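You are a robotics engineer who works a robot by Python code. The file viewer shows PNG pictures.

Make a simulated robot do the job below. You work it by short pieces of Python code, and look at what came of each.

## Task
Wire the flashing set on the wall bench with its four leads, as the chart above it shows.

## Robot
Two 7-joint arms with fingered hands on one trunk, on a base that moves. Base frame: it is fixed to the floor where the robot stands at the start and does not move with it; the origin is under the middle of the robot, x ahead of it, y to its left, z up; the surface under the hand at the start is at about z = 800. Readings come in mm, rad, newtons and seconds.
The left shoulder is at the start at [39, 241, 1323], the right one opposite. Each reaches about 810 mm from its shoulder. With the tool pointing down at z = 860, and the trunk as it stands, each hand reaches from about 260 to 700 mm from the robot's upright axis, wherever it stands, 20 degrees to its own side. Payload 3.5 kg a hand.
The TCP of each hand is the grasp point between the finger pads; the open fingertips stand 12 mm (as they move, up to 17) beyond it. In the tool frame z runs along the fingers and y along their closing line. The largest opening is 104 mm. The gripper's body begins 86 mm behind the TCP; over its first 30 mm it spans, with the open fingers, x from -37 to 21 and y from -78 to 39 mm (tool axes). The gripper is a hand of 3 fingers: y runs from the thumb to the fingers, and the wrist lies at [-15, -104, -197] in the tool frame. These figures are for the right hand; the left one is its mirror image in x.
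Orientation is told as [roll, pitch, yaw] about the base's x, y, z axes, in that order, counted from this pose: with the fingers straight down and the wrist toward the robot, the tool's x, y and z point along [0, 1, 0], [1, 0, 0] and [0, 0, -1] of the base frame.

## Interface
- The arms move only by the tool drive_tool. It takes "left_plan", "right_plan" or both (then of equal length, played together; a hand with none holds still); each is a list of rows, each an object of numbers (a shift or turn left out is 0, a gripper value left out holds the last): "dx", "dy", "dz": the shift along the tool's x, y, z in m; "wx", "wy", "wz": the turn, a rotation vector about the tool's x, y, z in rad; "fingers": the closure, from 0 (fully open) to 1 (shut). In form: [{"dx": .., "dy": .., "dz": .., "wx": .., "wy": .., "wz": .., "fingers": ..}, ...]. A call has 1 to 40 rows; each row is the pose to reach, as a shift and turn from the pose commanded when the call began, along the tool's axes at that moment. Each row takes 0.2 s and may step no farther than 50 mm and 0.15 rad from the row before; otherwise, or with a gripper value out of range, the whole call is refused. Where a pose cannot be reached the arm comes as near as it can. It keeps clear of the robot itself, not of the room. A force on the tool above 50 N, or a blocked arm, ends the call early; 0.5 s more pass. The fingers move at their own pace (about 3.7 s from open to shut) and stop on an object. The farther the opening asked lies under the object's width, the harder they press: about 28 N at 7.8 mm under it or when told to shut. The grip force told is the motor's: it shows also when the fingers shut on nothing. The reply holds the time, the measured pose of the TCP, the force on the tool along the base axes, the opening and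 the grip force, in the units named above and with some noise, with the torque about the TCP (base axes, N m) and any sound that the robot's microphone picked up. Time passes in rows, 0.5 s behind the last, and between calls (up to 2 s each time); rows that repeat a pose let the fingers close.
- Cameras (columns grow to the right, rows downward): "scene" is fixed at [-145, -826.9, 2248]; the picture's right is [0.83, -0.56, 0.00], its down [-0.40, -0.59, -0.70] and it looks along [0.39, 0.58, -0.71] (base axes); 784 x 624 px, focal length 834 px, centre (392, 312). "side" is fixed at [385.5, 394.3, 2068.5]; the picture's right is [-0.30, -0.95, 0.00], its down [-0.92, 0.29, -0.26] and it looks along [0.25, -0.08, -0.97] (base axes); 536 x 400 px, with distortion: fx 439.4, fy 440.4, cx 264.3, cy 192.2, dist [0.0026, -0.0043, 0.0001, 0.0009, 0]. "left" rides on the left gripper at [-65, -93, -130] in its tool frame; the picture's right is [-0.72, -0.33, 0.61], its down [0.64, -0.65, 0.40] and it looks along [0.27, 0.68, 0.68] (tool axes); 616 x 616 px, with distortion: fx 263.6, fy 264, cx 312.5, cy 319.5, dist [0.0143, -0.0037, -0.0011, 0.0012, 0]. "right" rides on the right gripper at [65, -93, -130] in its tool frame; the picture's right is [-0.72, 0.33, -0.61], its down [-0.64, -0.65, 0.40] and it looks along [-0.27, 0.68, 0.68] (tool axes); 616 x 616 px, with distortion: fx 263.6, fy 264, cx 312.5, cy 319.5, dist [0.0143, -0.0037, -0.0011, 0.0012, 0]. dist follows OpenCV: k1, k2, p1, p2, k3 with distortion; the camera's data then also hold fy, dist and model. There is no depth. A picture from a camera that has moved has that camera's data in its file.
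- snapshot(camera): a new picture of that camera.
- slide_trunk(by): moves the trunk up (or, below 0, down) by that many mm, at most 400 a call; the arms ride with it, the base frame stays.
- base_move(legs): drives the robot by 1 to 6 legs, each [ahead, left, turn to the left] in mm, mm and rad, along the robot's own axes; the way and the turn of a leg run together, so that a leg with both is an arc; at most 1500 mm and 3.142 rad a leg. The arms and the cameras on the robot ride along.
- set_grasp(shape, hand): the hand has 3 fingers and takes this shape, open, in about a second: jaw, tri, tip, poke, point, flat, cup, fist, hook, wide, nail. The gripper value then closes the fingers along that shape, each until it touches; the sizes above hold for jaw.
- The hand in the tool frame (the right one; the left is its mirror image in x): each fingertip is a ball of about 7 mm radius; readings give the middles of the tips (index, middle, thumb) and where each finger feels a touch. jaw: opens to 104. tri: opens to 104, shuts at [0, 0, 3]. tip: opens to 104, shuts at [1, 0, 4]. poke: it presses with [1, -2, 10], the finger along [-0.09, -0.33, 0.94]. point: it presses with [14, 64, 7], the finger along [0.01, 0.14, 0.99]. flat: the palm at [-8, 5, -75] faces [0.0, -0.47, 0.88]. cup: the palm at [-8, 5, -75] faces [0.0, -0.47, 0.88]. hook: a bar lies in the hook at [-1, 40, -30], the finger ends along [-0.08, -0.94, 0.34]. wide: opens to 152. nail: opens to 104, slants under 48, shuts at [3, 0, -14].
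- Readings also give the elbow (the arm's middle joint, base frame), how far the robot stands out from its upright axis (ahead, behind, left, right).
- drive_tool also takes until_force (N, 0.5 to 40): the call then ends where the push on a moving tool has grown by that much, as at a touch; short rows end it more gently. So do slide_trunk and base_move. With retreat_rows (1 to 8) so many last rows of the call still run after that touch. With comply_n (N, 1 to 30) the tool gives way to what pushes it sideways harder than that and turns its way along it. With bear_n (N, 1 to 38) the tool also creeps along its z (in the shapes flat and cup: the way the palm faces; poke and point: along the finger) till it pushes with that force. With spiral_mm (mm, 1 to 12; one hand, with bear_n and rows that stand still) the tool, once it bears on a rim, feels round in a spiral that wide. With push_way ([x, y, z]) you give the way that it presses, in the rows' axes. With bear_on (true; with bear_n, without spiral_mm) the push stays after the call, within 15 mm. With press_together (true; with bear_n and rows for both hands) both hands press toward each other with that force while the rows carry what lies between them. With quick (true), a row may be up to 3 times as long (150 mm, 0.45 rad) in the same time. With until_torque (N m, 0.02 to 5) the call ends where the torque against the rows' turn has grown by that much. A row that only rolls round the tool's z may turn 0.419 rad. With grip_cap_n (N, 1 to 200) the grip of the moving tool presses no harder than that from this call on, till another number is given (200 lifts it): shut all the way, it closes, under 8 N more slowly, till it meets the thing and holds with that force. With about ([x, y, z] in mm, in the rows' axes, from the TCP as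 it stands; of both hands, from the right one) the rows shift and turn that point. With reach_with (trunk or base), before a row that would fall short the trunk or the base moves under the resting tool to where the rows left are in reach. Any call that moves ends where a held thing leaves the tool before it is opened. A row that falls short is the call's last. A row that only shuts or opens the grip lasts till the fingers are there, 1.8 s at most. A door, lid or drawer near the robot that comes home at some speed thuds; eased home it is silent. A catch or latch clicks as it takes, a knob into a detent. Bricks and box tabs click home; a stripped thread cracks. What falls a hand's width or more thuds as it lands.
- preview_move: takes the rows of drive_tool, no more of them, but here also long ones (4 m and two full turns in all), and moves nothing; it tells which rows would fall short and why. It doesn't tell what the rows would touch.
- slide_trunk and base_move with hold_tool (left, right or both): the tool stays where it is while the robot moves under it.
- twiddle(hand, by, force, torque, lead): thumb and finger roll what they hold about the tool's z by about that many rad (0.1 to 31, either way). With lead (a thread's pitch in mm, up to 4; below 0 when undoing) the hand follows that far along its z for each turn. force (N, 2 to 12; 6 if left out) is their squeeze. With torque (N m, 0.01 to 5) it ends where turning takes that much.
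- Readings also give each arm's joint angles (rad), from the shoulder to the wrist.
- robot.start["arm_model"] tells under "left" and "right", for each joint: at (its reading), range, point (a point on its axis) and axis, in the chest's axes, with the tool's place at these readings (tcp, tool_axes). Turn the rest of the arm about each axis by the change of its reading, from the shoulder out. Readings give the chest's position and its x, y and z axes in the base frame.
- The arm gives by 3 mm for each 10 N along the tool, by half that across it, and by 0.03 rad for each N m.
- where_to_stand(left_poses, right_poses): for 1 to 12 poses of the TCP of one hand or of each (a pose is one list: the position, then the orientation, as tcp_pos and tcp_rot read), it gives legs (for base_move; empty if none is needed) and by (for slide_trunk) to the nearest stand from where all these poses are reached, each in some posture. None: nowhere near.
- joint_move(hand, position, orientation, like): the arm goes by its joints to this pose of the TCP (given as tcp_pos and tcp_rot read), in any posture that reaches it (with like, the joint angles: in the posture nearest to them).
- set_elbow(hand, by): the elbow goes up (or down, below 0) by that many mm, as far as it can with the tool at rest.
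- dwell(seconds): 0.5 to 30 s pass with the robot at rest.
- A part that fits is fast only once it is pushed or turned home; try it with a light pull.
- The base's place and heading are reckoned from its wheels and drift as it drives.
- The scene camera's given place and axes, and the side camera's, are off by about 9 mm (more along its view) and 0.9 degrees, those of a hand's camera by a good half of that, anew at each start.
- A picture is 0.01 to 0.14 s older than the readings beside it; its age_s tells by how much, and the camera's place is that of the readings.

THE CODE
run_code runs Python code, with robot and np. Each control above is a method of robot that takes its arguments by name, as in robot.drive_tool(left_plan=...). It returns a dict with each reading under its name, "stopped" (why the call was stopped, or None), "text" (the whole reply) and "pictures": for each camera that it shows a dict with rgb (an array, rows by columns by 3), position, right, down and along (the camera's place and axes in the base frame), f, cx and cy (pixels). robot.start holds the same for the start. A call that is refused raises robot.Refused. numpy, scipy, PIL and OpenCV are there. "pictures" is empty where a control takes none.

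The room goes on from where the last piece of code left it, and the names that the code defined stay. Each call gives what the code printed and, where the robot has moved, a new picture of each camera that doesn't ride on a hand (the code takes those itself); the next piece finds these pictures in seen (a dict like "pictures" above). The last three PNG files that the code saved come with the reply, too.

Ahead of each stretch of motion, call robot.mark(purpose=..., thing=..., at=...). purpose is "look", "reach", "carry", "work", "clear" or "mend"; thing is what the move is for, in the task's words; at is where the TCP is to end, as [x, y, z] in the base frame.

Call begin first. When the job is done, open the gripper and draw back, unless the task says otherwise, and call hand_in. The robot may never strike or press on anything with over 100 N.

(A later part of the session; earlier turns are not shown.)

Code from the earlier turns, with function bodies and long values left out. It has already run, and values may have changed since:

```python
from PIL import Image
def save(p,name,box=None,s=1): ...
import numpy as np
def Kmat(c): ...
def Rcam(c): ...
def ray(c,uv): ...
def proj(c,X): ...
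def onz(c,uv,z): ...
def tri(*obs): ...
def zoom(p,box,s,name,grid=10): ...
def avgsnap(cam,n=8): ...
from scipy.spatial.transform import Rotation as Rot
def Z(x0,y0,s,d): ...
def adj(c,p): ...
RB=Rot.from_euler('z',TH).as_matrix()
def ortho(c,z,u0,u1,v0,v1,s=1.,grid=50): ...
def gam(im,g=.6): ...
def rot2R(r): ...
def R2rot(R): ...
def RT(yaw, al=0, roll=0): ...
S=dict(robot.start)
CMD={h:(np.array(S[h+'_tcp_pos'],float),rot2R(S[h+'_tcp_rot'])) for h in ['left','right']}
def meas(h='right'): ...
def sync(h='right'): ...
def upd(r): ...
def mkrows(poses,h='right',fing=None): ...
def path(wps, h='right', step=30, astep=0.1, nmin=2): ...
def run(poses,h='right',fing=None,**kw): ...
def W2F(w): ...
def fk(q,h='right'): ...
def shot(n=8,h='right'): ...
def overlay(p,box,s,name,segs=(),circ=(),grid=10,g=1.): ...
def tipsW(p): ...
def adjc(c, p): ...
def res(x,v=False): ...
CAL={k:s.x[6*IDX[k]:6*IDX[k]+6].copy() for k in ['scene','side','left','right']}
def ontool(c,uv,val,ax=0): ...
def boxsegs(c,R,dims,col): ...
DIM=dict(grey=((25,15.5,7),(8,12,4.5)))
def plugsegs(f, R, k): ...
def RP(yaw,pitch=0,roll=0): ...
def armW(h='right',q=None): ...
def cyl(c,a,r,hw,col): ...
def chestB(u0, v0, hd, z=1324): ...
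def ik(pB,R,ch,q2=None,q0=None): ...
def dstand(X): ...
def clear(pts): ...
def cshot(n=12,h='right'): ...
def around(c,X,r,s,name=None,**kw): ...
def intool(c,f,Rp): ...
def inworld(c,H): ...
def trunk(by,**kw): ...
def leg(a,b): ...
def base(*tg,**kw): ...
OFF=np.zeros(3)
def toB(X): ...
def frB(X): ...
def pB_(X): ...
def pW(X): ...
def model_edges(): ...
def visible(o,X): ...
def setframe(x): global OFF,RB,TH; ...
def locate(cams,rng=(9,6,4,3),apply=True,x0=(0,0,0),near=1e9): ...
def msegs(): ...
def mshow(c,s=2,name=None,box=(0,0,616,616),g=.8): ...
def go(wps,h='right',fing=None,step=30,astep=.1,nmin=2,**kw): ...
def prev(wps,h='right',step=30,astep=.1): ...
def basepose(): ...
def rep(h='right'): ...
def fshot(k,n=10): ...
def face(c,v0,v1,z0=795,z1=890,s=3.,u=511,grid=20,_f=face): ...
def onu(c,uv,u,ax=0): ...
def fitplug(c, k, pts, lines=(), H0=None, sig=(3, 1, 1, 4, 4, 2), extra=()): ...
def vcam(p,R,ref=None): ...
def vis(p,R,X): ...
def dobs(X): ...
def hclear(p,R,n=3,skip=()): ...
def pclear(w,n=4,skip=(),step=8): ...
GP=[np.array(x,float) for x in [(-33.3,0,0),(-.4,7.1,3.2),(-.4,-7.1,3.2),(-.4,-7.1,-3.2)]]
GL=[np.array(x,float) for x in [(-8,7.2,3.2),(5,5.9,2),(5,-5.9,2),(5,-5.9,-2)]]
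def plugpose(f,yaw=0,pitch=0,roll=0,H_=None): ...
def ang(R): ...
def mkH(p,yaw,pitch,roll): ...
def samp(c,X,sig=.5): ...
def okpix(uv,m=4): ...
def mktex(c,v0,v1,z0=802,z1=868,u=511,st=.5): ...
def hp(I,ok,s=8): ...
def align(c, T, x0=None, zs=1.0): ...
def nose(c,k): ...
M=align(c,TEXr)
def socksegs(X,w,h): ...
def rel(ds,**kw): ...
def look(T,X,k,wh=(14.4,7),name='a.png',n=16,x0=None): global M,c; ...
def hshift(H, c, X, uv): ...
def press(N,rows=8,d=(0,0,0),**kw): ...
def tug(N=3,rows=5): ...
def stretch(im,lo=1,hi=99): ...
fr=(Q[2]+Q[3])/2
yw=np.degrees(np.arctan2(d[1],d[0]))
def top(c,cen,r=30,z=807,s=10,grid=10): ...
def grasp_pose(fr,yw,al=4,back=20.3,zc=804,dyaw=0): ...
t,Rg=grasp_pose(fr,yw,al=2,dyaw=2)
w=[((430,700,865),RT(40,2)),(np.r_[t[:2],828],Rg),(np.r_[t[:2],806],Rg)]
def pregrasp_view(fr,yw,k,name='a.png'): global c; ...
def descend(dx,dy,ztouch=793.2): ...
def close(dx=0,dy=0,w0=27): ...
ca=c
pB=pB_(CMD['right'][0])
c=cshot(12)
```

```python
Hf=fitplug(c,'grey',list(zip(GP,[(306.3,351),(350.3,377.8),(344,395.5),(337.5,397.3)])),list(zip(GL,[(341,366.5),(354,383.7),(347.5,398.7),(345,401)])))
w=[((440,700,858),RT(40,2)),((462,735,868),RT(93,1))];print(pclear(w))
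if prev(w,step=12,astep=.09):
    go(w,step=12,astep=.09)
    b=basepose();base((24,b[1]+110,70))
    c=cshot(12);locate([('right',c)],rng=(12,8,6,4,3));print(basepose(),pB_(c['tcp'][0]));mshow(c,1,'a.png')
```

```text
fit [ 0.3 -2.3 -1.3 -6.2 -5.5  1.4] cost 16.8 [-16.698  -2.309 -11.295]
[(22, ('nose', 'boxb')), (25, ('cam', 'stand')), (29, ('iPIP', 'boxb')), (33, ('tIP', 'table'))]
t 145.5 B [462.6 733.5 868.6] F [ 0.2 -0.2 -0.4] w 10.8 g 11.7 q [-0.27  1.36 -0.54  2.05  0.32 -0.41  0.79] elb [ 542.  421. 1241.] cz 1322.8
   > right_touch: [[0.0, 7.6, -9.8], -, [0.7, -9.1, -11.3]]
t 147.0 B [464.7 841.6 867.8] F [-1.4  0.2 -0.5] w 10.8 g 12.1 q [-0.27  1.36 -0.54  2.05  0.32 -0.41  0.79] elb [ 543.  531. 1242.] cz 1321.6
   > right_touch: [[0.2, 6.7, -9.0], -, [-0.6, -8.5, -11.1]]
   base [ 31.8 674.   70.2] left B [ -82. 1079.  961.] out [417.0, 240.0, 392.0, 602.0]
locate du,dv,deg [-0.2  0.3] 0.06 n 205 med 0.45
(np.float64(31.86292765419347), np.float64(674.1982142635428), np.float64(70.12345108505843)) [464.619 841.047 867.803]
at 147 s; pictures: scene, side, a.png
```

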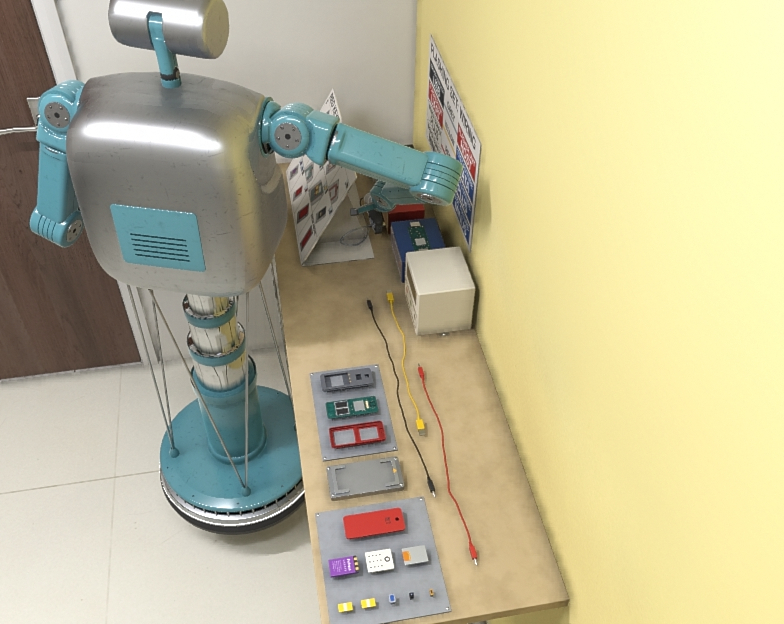

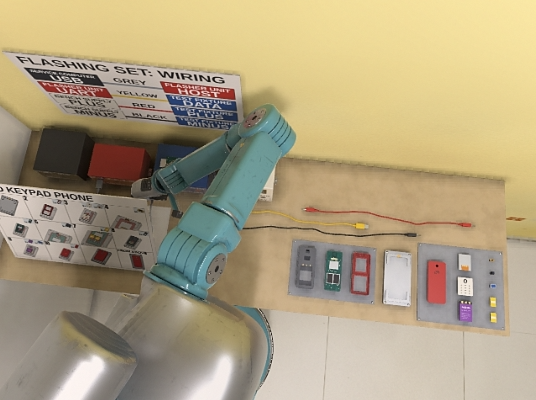

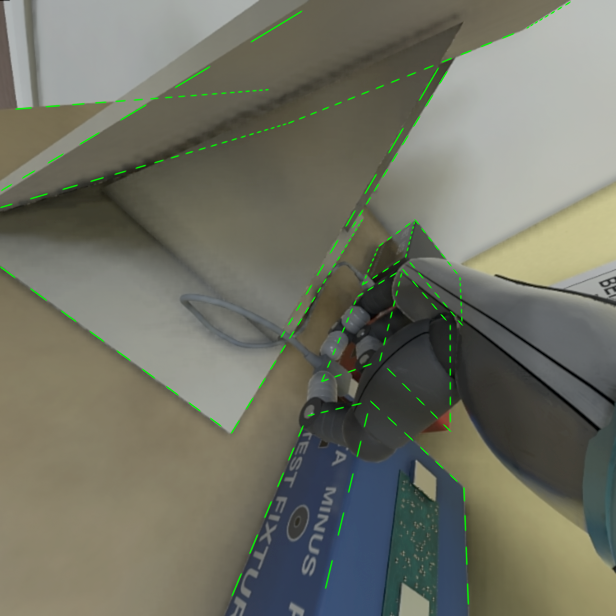

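```python
CRg=c
w=[((474,900,864),RT(99,0)),((477,1030,860),RT(101,0)),((477,1135,854),RT(97,0))];print(pclear(w))
if prev(w,step=14):
    go(w,step=14)
    c=cshot(30);locate([('right',c)],rng=(6,4,3),apply=False);print(pB_(c['tcp'][0]),clear(pB_(armW()[2])));CRh=c
    Image.fromarray(gam(face(c,1000,1150,800,880,s=8,u=509,grid=10),.55)).save('b.png');mshow(c,1,'a.png',g=.7)
```

```text
[(7, ('nose', 'boxk')), (7, ('nose', 'boxr')), (16, ('tIP', 'boxr')), (17, ('nose', 'boxb'))]
t 152.0 B [ 476.2 1134.   853.6] F [-0.1  0.5  0.1] w 10.7 g 12.1 q [ 0.82  0.54 -0.94  0.95  1.13 -0.68 -0.3 ] elb [ 462.  768. 1141.] cz 1322.5
   > right_touch: [[1.0, 7.4, -10.0], -, [1.1, -8.8, -12.1]]
locate du,dv,deg [-0.9  1.6] -0.09 n 62 med 0.26
[ 475.769 1135.067  853.183] (31, 42)
at 152 s; pictures: scene, side, b.png, a.png
```

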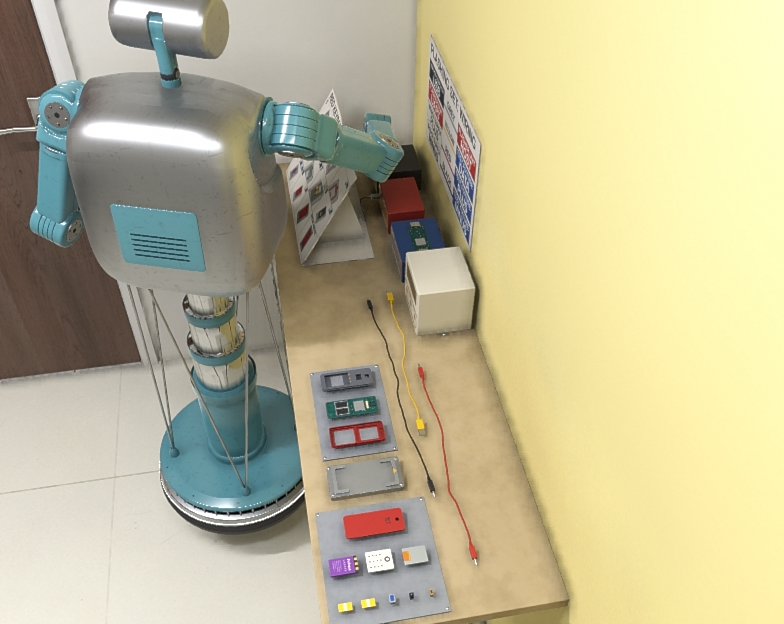

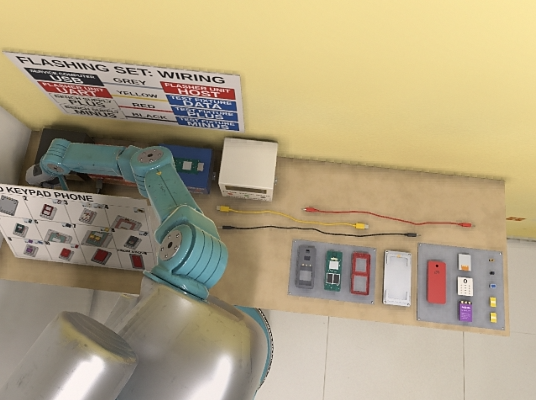

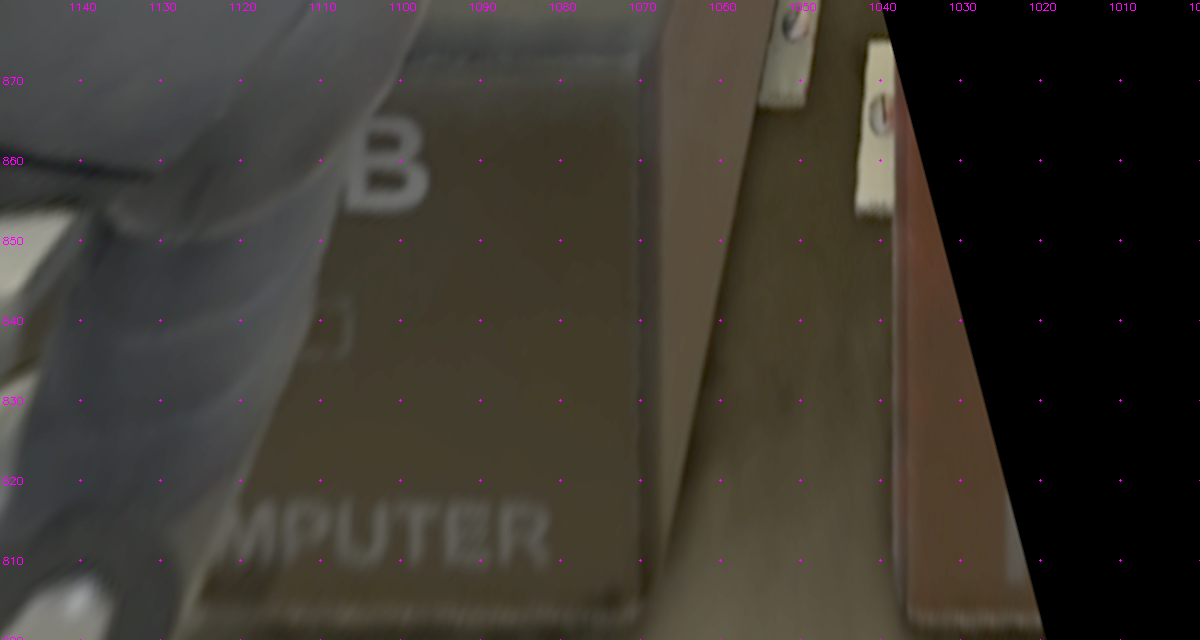

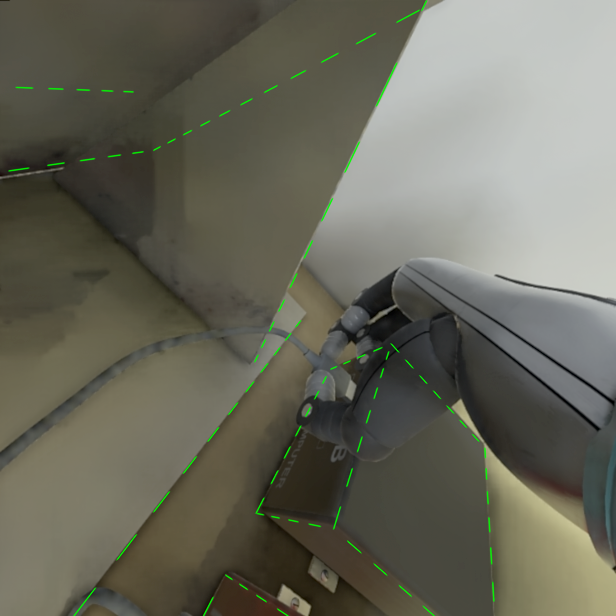

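```python
USB=np.array([508.9,1113.3,839.0]);TEXk=mktex(CRh,1066,1128,802,870,u=USB[0])
H=mkH((-17.3,-1.8,-10.0),-5.3,-2.4,0)
p,R=plugpose(USB-[12.5,0,0]);w=[(p,R)];print(p,ang(R),pclear(w))
go(w,step=6,astep=.02,grip_cap_n=20)
d=look(TEXk,USB,'grey',(14,6.8),n=30)
```

```text
[ 479.291 1113.563  828.525] [95.3 -0.2 -1.6] [(5, ('nose', 'boxk')), (14, ('mPIP', 'boxk')), (15, ('mDIP', 'boxk')), (15, ('thenar', 'boxk'))]
t 154.0 B [ 478.8 1113.6  828.8] F [0.7 0.1 0.8] w 9.4 g 19.7 q [ 0.74  0.58 -0.94  1.02  1.02 -0.61 -0.19] elb [ 465.  750. 1129.] cz 1322.5
   > right_touch: [[0.9, 5.8, -8.9], -, [0.9, -9.8, -10.6]]
align [ 0.42 -0.54 -2.03  0.59 -0.02  0.05] ncc 0.805 area 1077.25
socket [ 509.3 1112.7  837.2] nose [ 503.1 1112.7  838.7] [-0.2  0.1 -0.1] diff [ 6.19  0.01 -1.51] arm (23, 44)
at 154 s; pictures: scene, side, a.png
```

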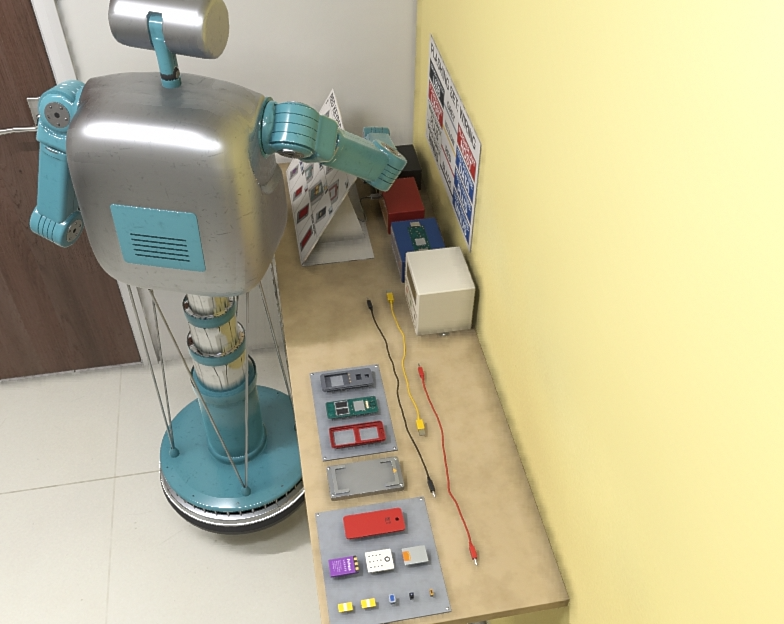

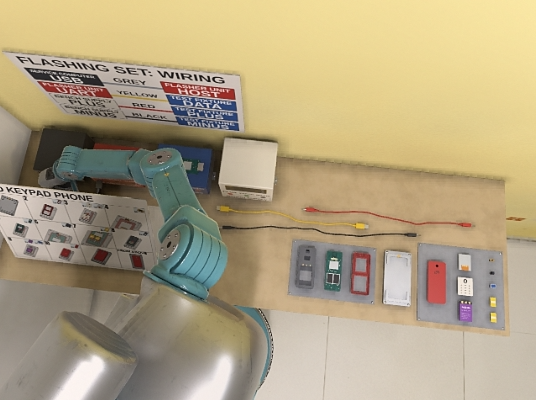

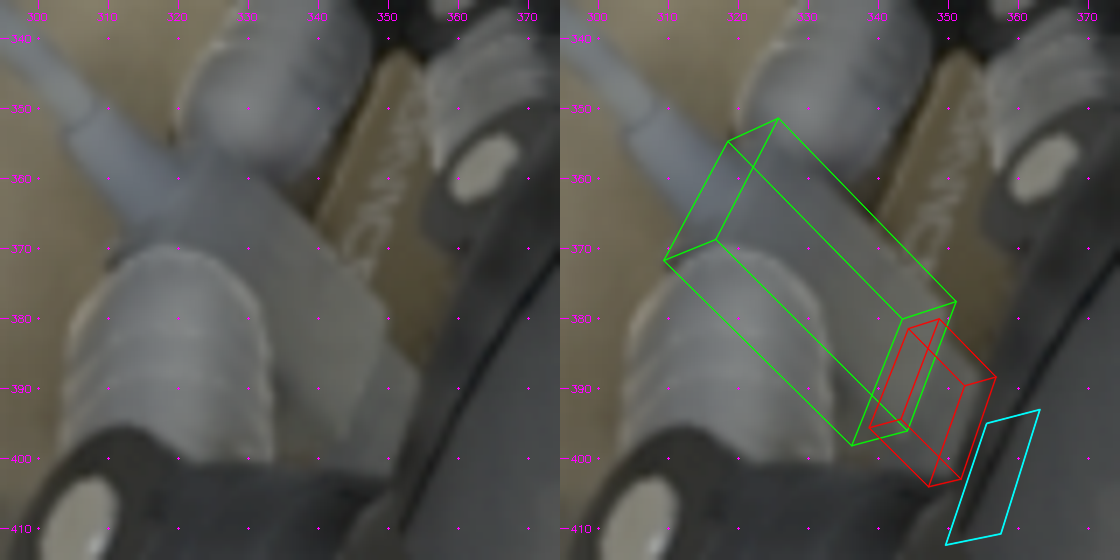

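```python
H=mkH((-17.3,-2.5,-9.0),-5.6,-2.2,0);nn,a=nose(c,'grey');print(M(USB)-nn)
_f=face.__defaults__[-1]
Image.fromarray(np.hstack([stretch(_f(k,1050,1150,798,878,7,USB[0],10,T),2,90) for k,T in [(CRh,pW),(c,lambda X:pW(M(X)))]])).save('a.png')
```

```text
[ 6.104  0.75  -0.485]
at 154 s; pictures: a.png
```

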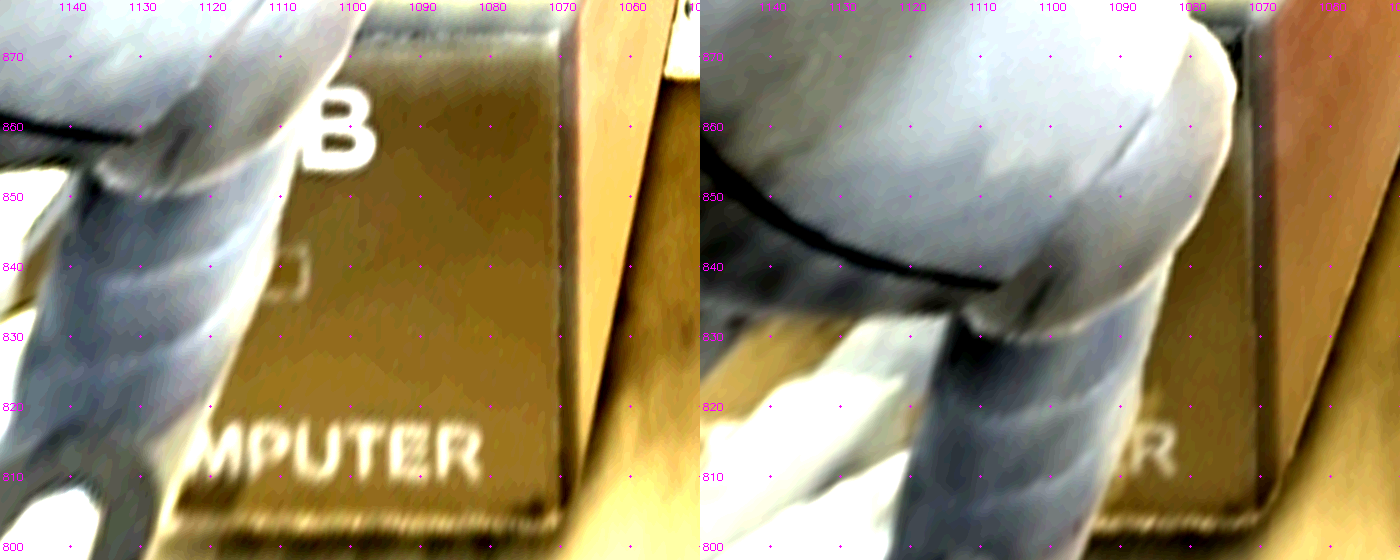

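```python
robot.mark(purpose='work',thing='grey plug into the service computer USB',at=pW((493,1114,829)).round().tolist())
rel([(1.5,.5,.5)]+[(u,.5,.5) for u in np.arange(2.7,16,.8)],until_force=5)
d=look(TEXk,USB,'grey',(14,6.8),n=30)
```

```text
t 156.7 B [ 485.6 1113.6  828.8] F [-2. -1.  0.] w 8.9 g 19.8 q [ 0.75  0.57 -0.94  0.99  1.05 -0.61 -0.23] elb [ 465.  755. 1126.] cz 1322.5
   > right_touch: [[2.3, 6.2, -9.1], -, [1.5, -10.0, -9.8]]
   > stopped in row 11 (right hand): the force on the tool changed by as much as was asked; the commanded pose now lies on the row's line, as far along as the tool got
align [-0.48 -1.1   0.25  0.4   0.06  0.36] ncc 0.832 area 915.75
socket [ 508.3 1112.2  839.4] nose [ 511.2 1112.4  837.9] [-0.6  0.1 -0.1] diff [-2.95 -0.25  1.48] arm (27, 44)
at 157 s; pictures: scene, side, a.png
```

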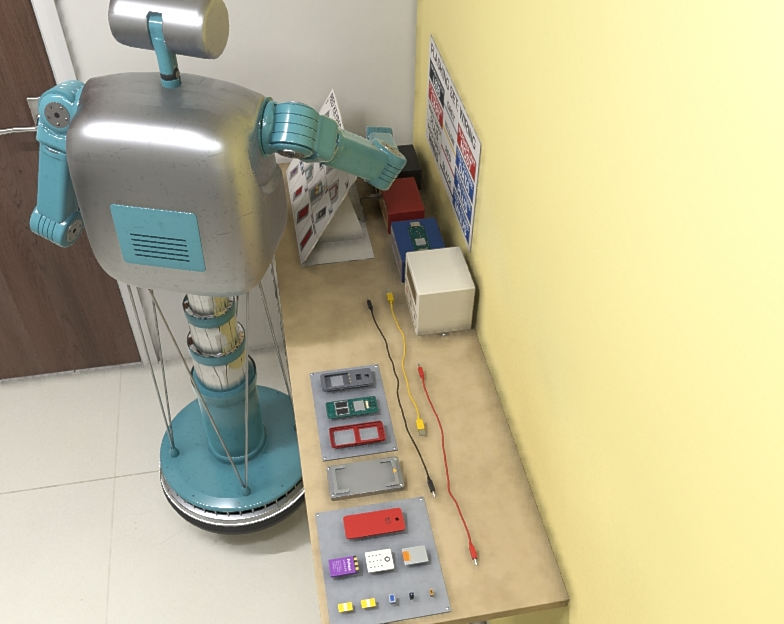

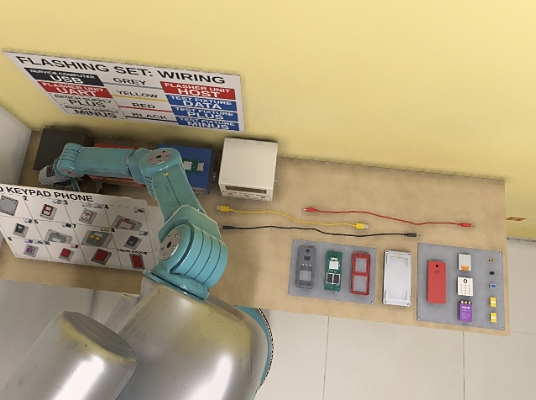

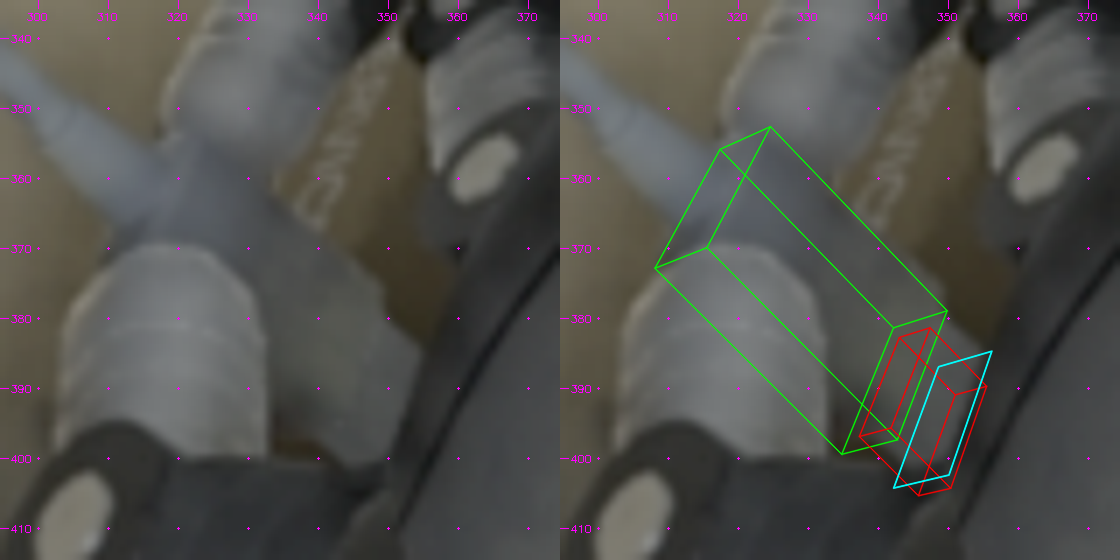

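```python
def fsnap(n=60):
    return np.mean([robot.snapshot(camera='right')['pictures']['right']['rgb'].astype(np.float32) for _ in range(n)],0)
def big(im,box=(325,365,370,410),s=16,lo=1,hi=99):
    x0,y0,x1,y1=box;a,b=np.percentile(im[y0:y1,x0:x1],[lo,hi]);return zoom(np.clip((im-a)/(b-a)*255,0,255).astype(np.uint8),box,s,None,5)
im=fsnap()
Image.fromarray(np.hstack([big(im),big(im,(290,335,370,415),9)])).save('a.png');print(S['right_fingertips'])
```

```text
[[4.4, 11.0, -12.6], [-9.0, -1.6, -58.2], [1.9, -15.2, -13.9]]
at 157 s; pictures: a.png
```

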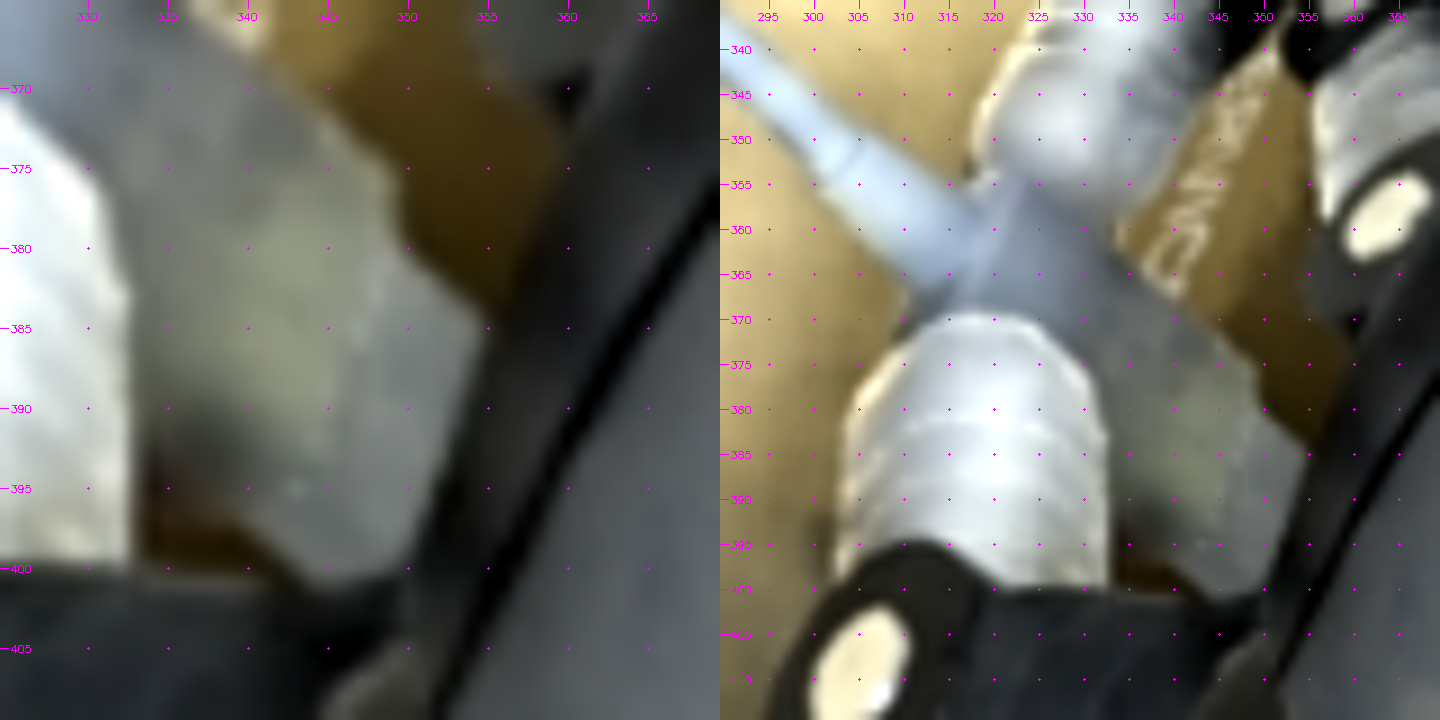

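```python
Hf=fitplug(c,'grey',list(zip(GP,[(303,352.6),(349.3,376),(344,394.5),(337,396.3)])),list(zip(GL,[(341,368),(353,383),(347.5,397.7),(342.5,399.5)])))
H=mkH((-16.7,-1.4,-9.0),.3,-2.2,0);H=hshift(H,c,(8.3,0,0),(350.8,393.5));print(H[0]);nn,a=nose(c,'grey');print(M(USB)-nn,a)
def pivot(dyaw,dpitch=0,d=(0,0,0),n=4,k='grey',**kw):
    p,R=CMD['right'];tip=p+R@(H[0]+H[1][:,0]*DIM[k][1][0]);ps=[]
    for t in np.linspace(0,1,n+1)[1:]:
        Q=RB@Rot.from_euler('ZY',[dyaw*t,dpitch*t],degrees=True).as_matrix()@RB.T;ps.append((tip+Q@(p-tip)+frB(d)*t,Q@R))
    return run(ps,**kw)
pivot(-5.5)
press(7,rows=6,grip_cap_n=24)
d=look(TEXk,USB,'grey',(14,6.8),n=10,name=None);im=fsnap(40)
Image.fromarray(big(im,(290,335,370,415),9)).save('a.png');print(S['right_fingertips'])
```

```text
fit [ 1.3 -2.4 -1.3 -3.5 -7.1 -0.1] cost 18.1 [-15.694  -2.382 -11.34 ]
[-16.026  -1.4    -9.699]
[-1.533 -2.08   0.818] [5.333 0.148 0.114]
t 157.9 B [ 486.9 1116.3  829. ] F [-2.1 -2.7 -0.6] w 8.9 g 20.1 q [ 0.74  0.57 -0.92  1.02  0.91 -0.62 -0.04] elb [ 467.  750. 1125.] cz 1322.5
   > right_touch: [[2.5, 5.8, -8.9], -, [1.6, -10.1, -10.4]]
t 159.2 B [ 487.2 1117.2  828.8] F [-6.7  0.   0. ] w 8.2 g 23.8 q [ 0.74  0.56 -0.92  1.01  0.92 -0.61 -0.05] elb [ 464.  753. 1128.] cz 1322.7
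   > meanF B [-5.  -0.5 -0.3]
   > right_touch: [[0.8, 6.7, -9.3], -, [0.2, -9.5, -9.0]]
align [ 1.04 -0.79 -0.64  0.45  0.08  0.16] ncc 0.895 area 1021.5
socket [ 509.9 1112.5  838.5] nose [ 510.2 1114.5  839.6] [0.1 0.4 0.2] diff [-0.33 -2.03 -1.07] arm (20, 40)
[[3.1, 10.7, -12.9], [-9.0, -1.6, -58.2], [1.9, -15.2, -13.9]]
at 159 s; pictures: scene, side, a.png
```

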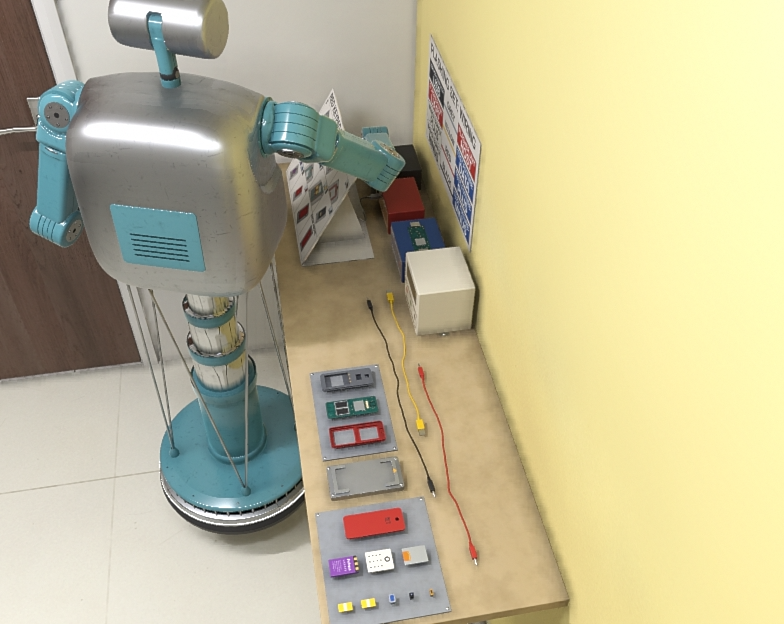

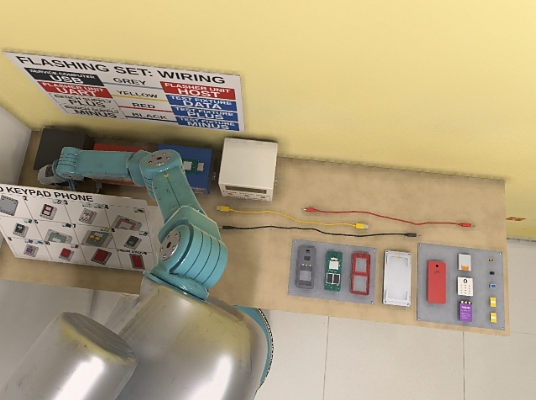

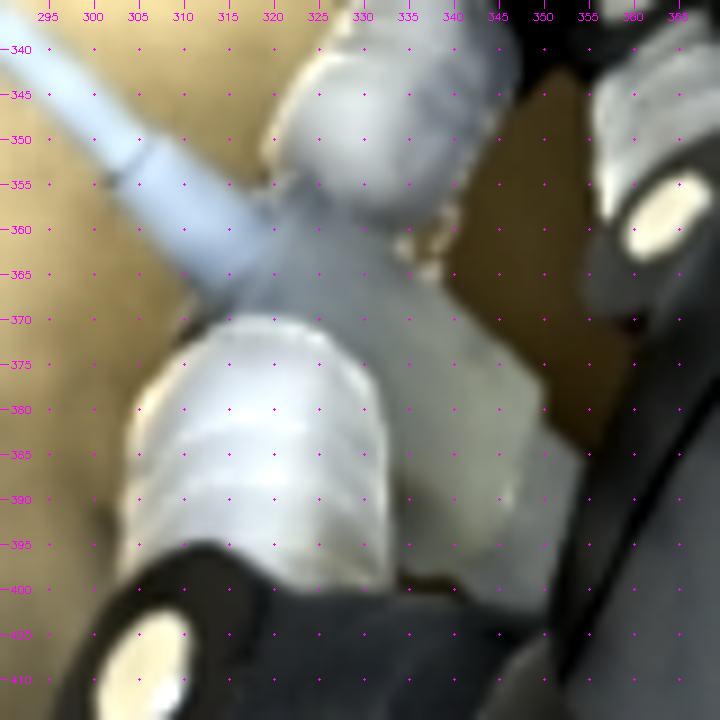

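```python
press(17,rows=9,grip_cap_n=28)
d=look(TEXk,USB,'grey',(14,6.8),n=10,name=None);im=fsnap(30)
Image.fromarray(big(im,(290,335,370,415),8)).save('a.png');print(S['right_fingertips'])
```

```text
t 161.2 B [ 492.3 1116.5  827.9] F [-15.7  -3.8   1. ] w 8.5 g 28.8 q [ 0.75  0.56 -0.92  0.98  0.96 -0.61 -0.11] elb [ 462.  752. 1127.] cz 1323.6
   > meanF B [-12.7  -2.1   0.1]
   > right_touch: [[4.6, 6.2, -7.3], [-17.4, 25.7, -34.6], [2.2, -9.2, -9.2]]
align [ 1.19 -1.61 -1.02  0.55  0.02  0.3 ] ncc 0.84 area 957.75
socket [ 510.  1111.6  838.2] nose [ 516.8 1113.8  838.6] [0.5 0.4 0.3] diff [-6.82 -2.18 -0.36] arm (24, 41)
[[3.9, 11.3, -13.0], [-9.0, -1.6, -58.2], [5.1, -14.9, -14.5]]
at 161 s; pictures: scene, side, a.png
```

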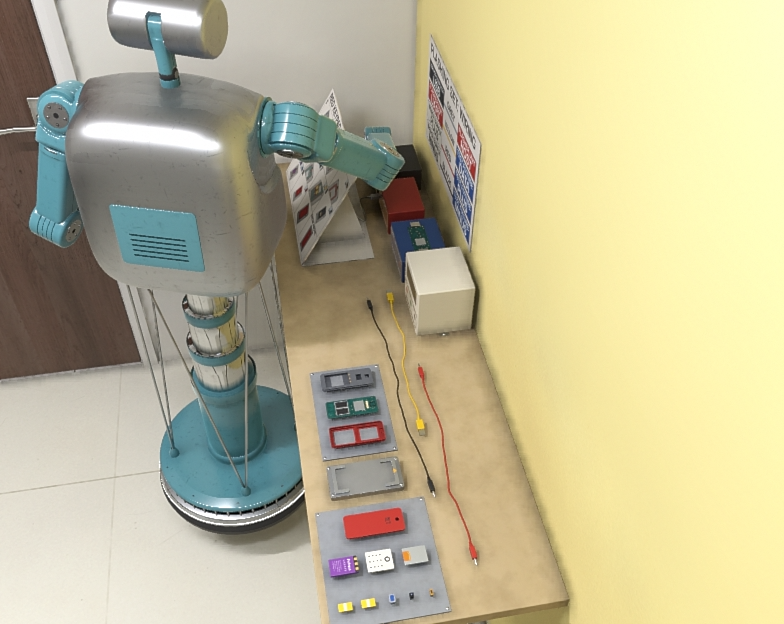

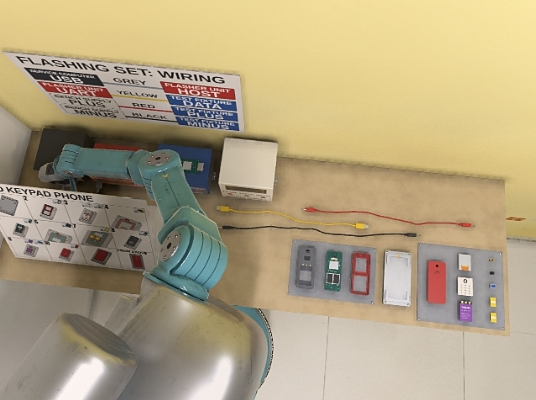

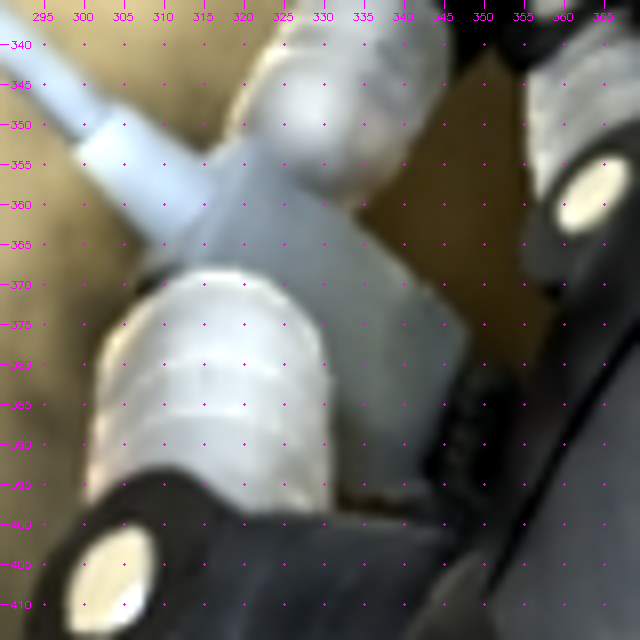

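```python
def pressturn(N,dyaw,dpitch=0,d=(0,0,0),n=4,hold=4,**kw):
    p,R=CMD['right'];o=p+R@np.array([3,-1,-10.]);ps=[]
    for t in np.r_[np.linspace(0,1,n+1)[1:],np.ones(hold)]:
        Q=RB@Rot.from_euler('ZY',[dyaw*t,dpitch*t],degrees=True).as_matrix()@RB.T;ps.append((o+Q@(p-o)+frB(d)*t,Q@R))
    return run(ps,bear_n=N,push_way=[float(x) for x in R.T@frB((1,0,0))],**kw)
pressturn(19,5,0,(0,-.8,.2))
d=look(TEXk,USB,'grey',(14,6.8),n=10,name=None);im=fsnap(30)
Image.fromarray(big(im,(290,335,370,415),8)).save('a.png');print(S['right_fingertips'])
```

```text
t 163.0 B [ 493.7 1116.5  828.5] F [-18.4  -8.1   2.3] w 8.5 g 27.6 q [ 0.77  0.56 -0.92  0.92  1.12 -0.61 -0.32] elb [ 463.  759. 1131.] cz 1323.6
   > meanF B [-18.4  -6.4   2.2]
   > right_touch: [[6.7, 4.9, -8.6], [-16.7, 0.2, -40.1], [2.7, -9.7, -8.8]]
   > heard: snap
align [ 2.14 -0.7  -4.9   0.89 -0.   -0.08] ncc 0.698 area 976.5
socket [ 511.1 1112.5  834.5] nose [ 518.4 1115.3  837. ] [5.4 0.3 0.3] diff [-7.31 -2.8  -2.5 ] arm (29, 42)
[[3.9, 11.3, -13.0], [-9.0, -1.6, -58.2], [5.1, -14.9, -14.5]]
at 163 s; pictures: scene, side, a.png
```

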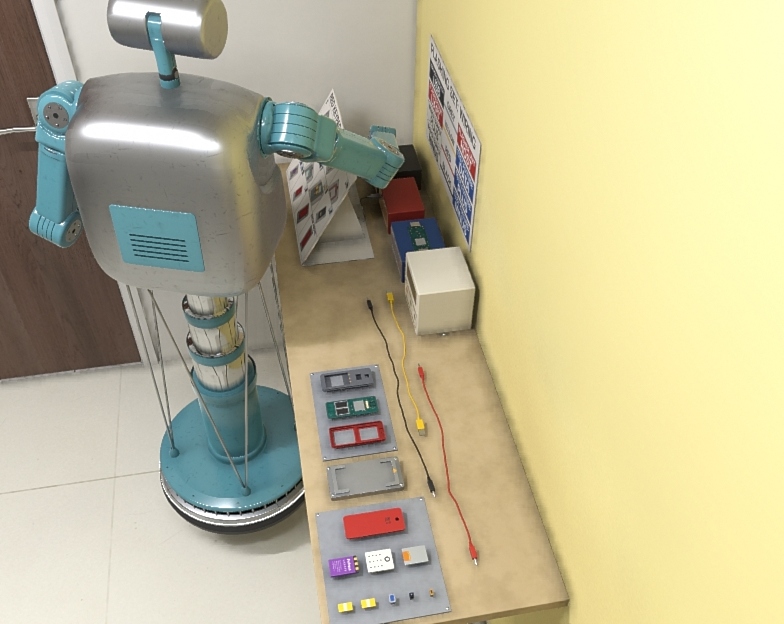

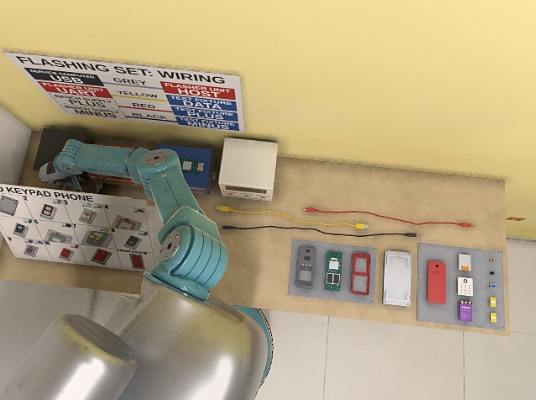

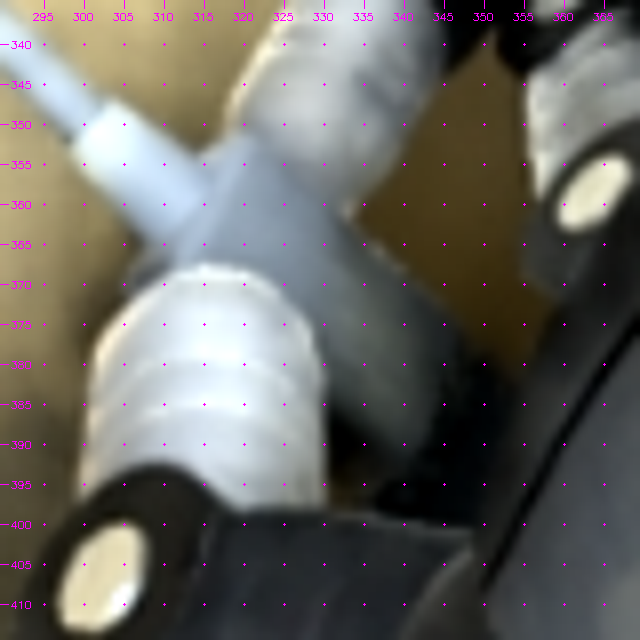

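```python
def tug(N=3,rows=5,d=(0,0,0)):
    p,R=CMD['right'];return run([(p+frB(d),R)]*rows,bear_n=N,push_way=[float(x) for x in R.T@frB((-1,0,0))])
tug(d=(0,-1.2,.3));u1=pB_(meas()[0])[0]
if u1>488:
    robot.mark(purpose='clear',thing='grey plug in USB',at=pW((470,860,880)).round().tolist())
    run([CMD['right']],fing=W2F(27));sync()
    w=[((489,1115,852),RT(96,0)),((484,1075,866),RT(100,0)),((478,950,868),RT(100,0)),((468,860,875),RT(92,0))];print(pclear(w,5,skip=('nose',)))
    if prev(w,step=16):
        go(w,step=16);c=cshot(10);mshow(c,1,'a.png',g=.7)
q0=[-.3,.3,-.3,1.9,-.4,-1.7,1.8]
for hd in (70,60):
  for p,R in [((461,245,794),RT(0,6)),((440,470,1110),RT(0,-35)),((360,535,1200),RT(0,-40)),((360,600,1080),RT(5,-30)),((430,690,1000),RT(85,0))]:
    for q2 in (-.6,-1.2):
        q,e,pts=ik(p,R,chestB(28,135,hd,1324),q2,q0);print(hd,p,q.round(2),round(e),pts[3].round())
```

```text
t 164.3 B [ 492.6 1113.4  830.1] F [ 6.3 -2.   1.9] w 8.2 g 28.2 q [ 0.75  0.57 -0.92  0.98  1.06 -0.61 -0.25] elb [ 463.  755. 1131.] cz 1324.3
   > meanF B [ 2.6 -1.6  0.4]
   > right_touch: [[1.5, 5.9, -8.9], -, [0.1, -9.5, -9.2]]
t 166.2 B [ 492.5 1113.5  830.1] F [-0.2 -0.8 -0.6] w 26.6 g 0.1 q [ 0.75  0.57 -0.92  0.98  1.06 -0.61 -0.25] elb [ 463.  755. 1131.] cz 1324.3
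   > meanF B [ 0.1 -0.6  0. ]
[(1, ('mPIP', 'boxk')), (2, ('mDIP', 'boxk')), (6, ('tIP', 'boxk')), (8, ('thenar', 'boxk')), (11, ('cam', 'stand'))]
t 170.6 B [465.7 862.2 874.2] F [0.1 0.7 0.6] w 26.6 g 0.1 q [-0.17  1.33 -0.57  2.03  0.48 -0.43  0.65] elb [ 539.  533. 1233.] cz 1324.3
70 (461, 245, 794) [-0.16  0.73 -0.6   1.92 -0.12 -1.65  1.94] 0 [ 436.   -0. 1087.]
70 (461, 245, 794) [ 0.27  0.96 -1.2   1.92  0.16 -1.64  2.33] 0 [ 502.   58. 1134.]
70 (440, 470, 1110) [ 0.34  0.26 -0.23  2.37 -0.31 -1.96  1.48] 0 [ 371.  167. 1049.]
70 (440, 470, 1110) [ 0.34  0.26 -0.24  2.37 -0.31 -1.96  1.49] 0 [ 372.  166. 1050.]
70 (360, 535, 1200) [ 0.58 -0.27 -0.3   2.22 -0.8  -1.96  1.18] 0 [ 243.  278. 1088.]
70 (360, 535, 1200) [ 0.58 -0.27 -0.3   2.22 -0.8  -1.96  1.18] 0 [ 243.  278. 1088.]
70 (360, 600, 1080) [ 0.68  0.14 -0.6   1.83 -0.27 -1.88  1.71] 0 [ 358.  263. 1092.]
70 (360, 600, 1080) [ 1.11  0.48 -1.2   1.83  0.32 -1.87  2.31] 0 [ 460.  284. 1195.]
70 (430, 690, 1000) [ 1.    0.26 -0.6   0.98  0.59 -1.1   0.07] 0 [ 411.  307. 1171.]
70 (430, 690, 1000) [ 1.22  0.42 -1.2   0.98  0.98 -0.9   0.3 ] 0 [ 451.  306. 1221.]
60 (461, 245, 794) [-0.03  0.54 -0.6   1.82 -0.24 -1.62  1.69] 0 [ 379.  -21. 1055.]
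60 (461, 245, 794) [ 0.37  0.79 -1.2   1.82  0.1  -1.65  2.12] 0 [ 467.   21. 1108.]
60 (440, 470, 1110) [ 0.6   0.4  -0.6   2.21 -0.08 -1.94  1.78] 0 [ 427.  143. 1092.]
60 (440, 470, 1110) [ 1.1   0.74 -1.2   2.21  0.37 -1.86  2.38] 0 [ 521.  141. 1211.]
60 (360, 535, 1200) [ 0.66 -0.25 -0.46  2.06 -0.64 -1.96  1.35] 0 [ 272.  254. 1101.]
60 (360, 535, 1200) [ 0.66 -0.25 -0.46  2.06 -0.64 -1.96  1.35] 0 [ 273.  254. 1101.]
60 (360, 600, 1080) [ 0.7  -0.11 -0.6   1.63 -0.38 -1.74  1.6 ] 0 [ 312.  244. 1099.]
60 (360, 600, 1080) [ 1.12  0.23 -1.2   1.63  0.26 -1.77  2.19] 0 [ 427.  258. 1189.]
60 (430, 690, 1000) [ 1.24 -0.09 -0.6   0.39  0.63 -0.89 -0.17] 0 [ 361.  317. 1234.]
60 (430, 690, 1000) [ 1.33 -0.02 -1.2   0.39  1.16 -0.79 -0.07] 0 [ 372.  316. 1247.]
at 171 s; pictures: scene, side, a.png
```

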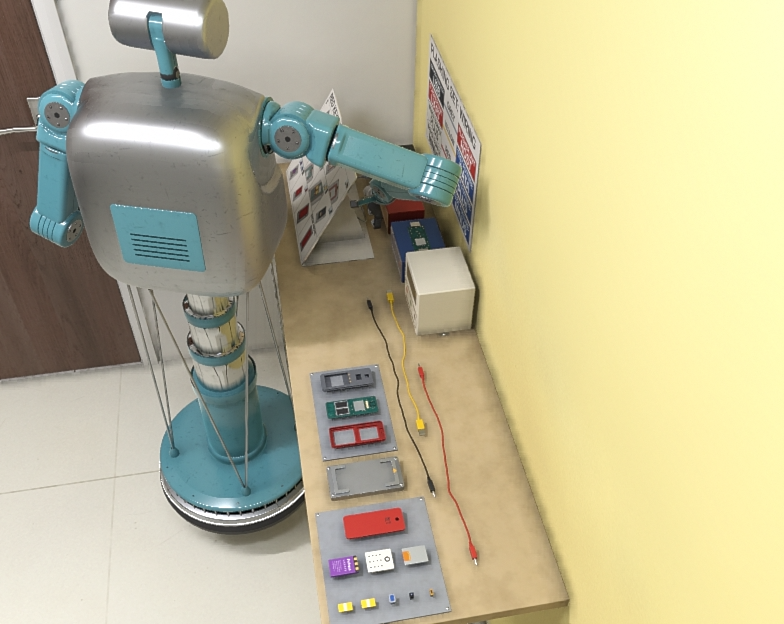

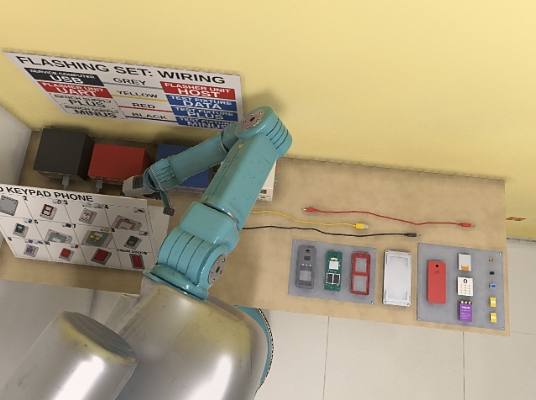

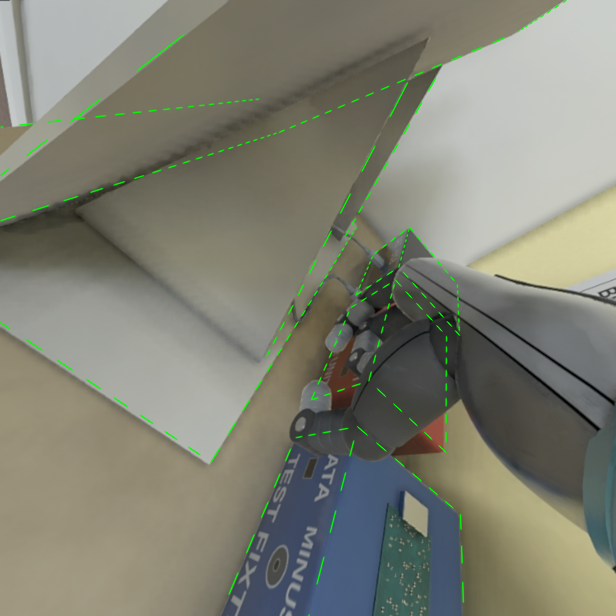

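```python
c=cshot(30);locate([('right',c)],rng=(6,4,3));CRi=c;FRi=(RB.copy(),OFF.copy())
a=gam(face(c,730,870,800,880,s=8,u=509,grid=10),.7)
for p,R in [((461,245,794),RT(0,6)),((450,470,1110),RT(15,-35)),((390,530,1200),RT(25,-40)),((380,600,1080),RT(28,-30)),((425,680,1000),RT(85,0))]:
    for q2 in (-.6,-1.2):
        q,e,pts=ik(p,R,chestB(22,115,70,1324),q2,q0);print(p,q.round(2),round(e),pts[3].round())
robot.mark(purpose='reach',thing='yellow lead, first plug',at=pW((461,250,794)).round().tolist())
Image.fromarray(a).save('b.png')
base((18,115,70.5))
c=cshot(12);cl=adjc(avgsnap('left',6),CAL['left']);locate([('right',c),('left',cl)],rng=(16,12,8,6,4,3));locate([('right',c)],rng=(6,4,3));print(basepose(),pB_(c['tcp'][0]));mshow(c,1,'a.png');
```

```text
locate du,dv,deg [ 0.8 -1.3] 0.17 n 180 med 0.5
(461, 245, 794) [-0.09  0.7  -0.6   1.88 -0.1  -1.65  1.9 ] 0 [ 428.   -5. 1081.]
(461, 245, 794) [ 0.32  0.93 -1.2   1.88  0.18 -1.63  2.29] 0 [ 495.   51. 1131.]
(450, 470, 1110) [ 0.59  0.95 -0.6   2.31  0.36 -1.63  2.  ] 0 [ 523.   97. 1174.]
(450, 470, 1110) [ 1.08  1.15 -1.2   2.31  0.48 -1.49  2.3 ] 0 [ 555.  102. 1256.]
(390, 530, 1200) [ 0.89  0.72 -0.6   2.23  0.48 -1.74  1.83] 0 [ 501.  185. 1180.]
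(390, 530, 1200) [ 1.36  0.97 -1.2   2.23  0.68 -1.5   2.19] 0 [ 546.  165. 1284.]
(380, 600, 1080) [ 0.73  0.4  -0.6   1.83  0.17 -1.56  1.52] 0 [ 426.  218. 1117.]
(380, 600, 1080) [ 1.14  0.68 -1.2   1.83  0.47 -1.4   1.97] 0 [ 498.  223. 1215.]
(425, 680, 1000) [ 1.04  0.22 -0.6   0.89  0.6  -1.07  0.04] 0 [ 399.  297. 1180.]
(425, 680, 1000) [ 1.24  0.38 -1.2   0.89  1.01 -0.88  0.25] 0 [ 435.  296. 1224.]
t 174.0 B [441.6 294.  874.7] F [-0.7  0.  -0.4] w 26.6 g 0.0 q [-0.16  1.33 -0.57  2.03  0.48 -0.44  0.65] elb [ 514.  -33. 1230.] cz 1322.1
   base [  5.  103.8  69.7] left B [-100.  510.  962.] out [417.0, 240.0, 391.0, 601.0]
locate du,dv,deg [-4.7 -2.9] 0.23 n 881 med 0.81
locate du,dv,deg [ 2.7 -0.9] -0.36 n 624 med 0.76
(np.float64(8.516362023637766), np.float64(106.51629018941118), np.float64(69.85859586106709)) [445.1   297.752 874.355]
at 174 s; pictures: scene, side, b.png, a.png
```

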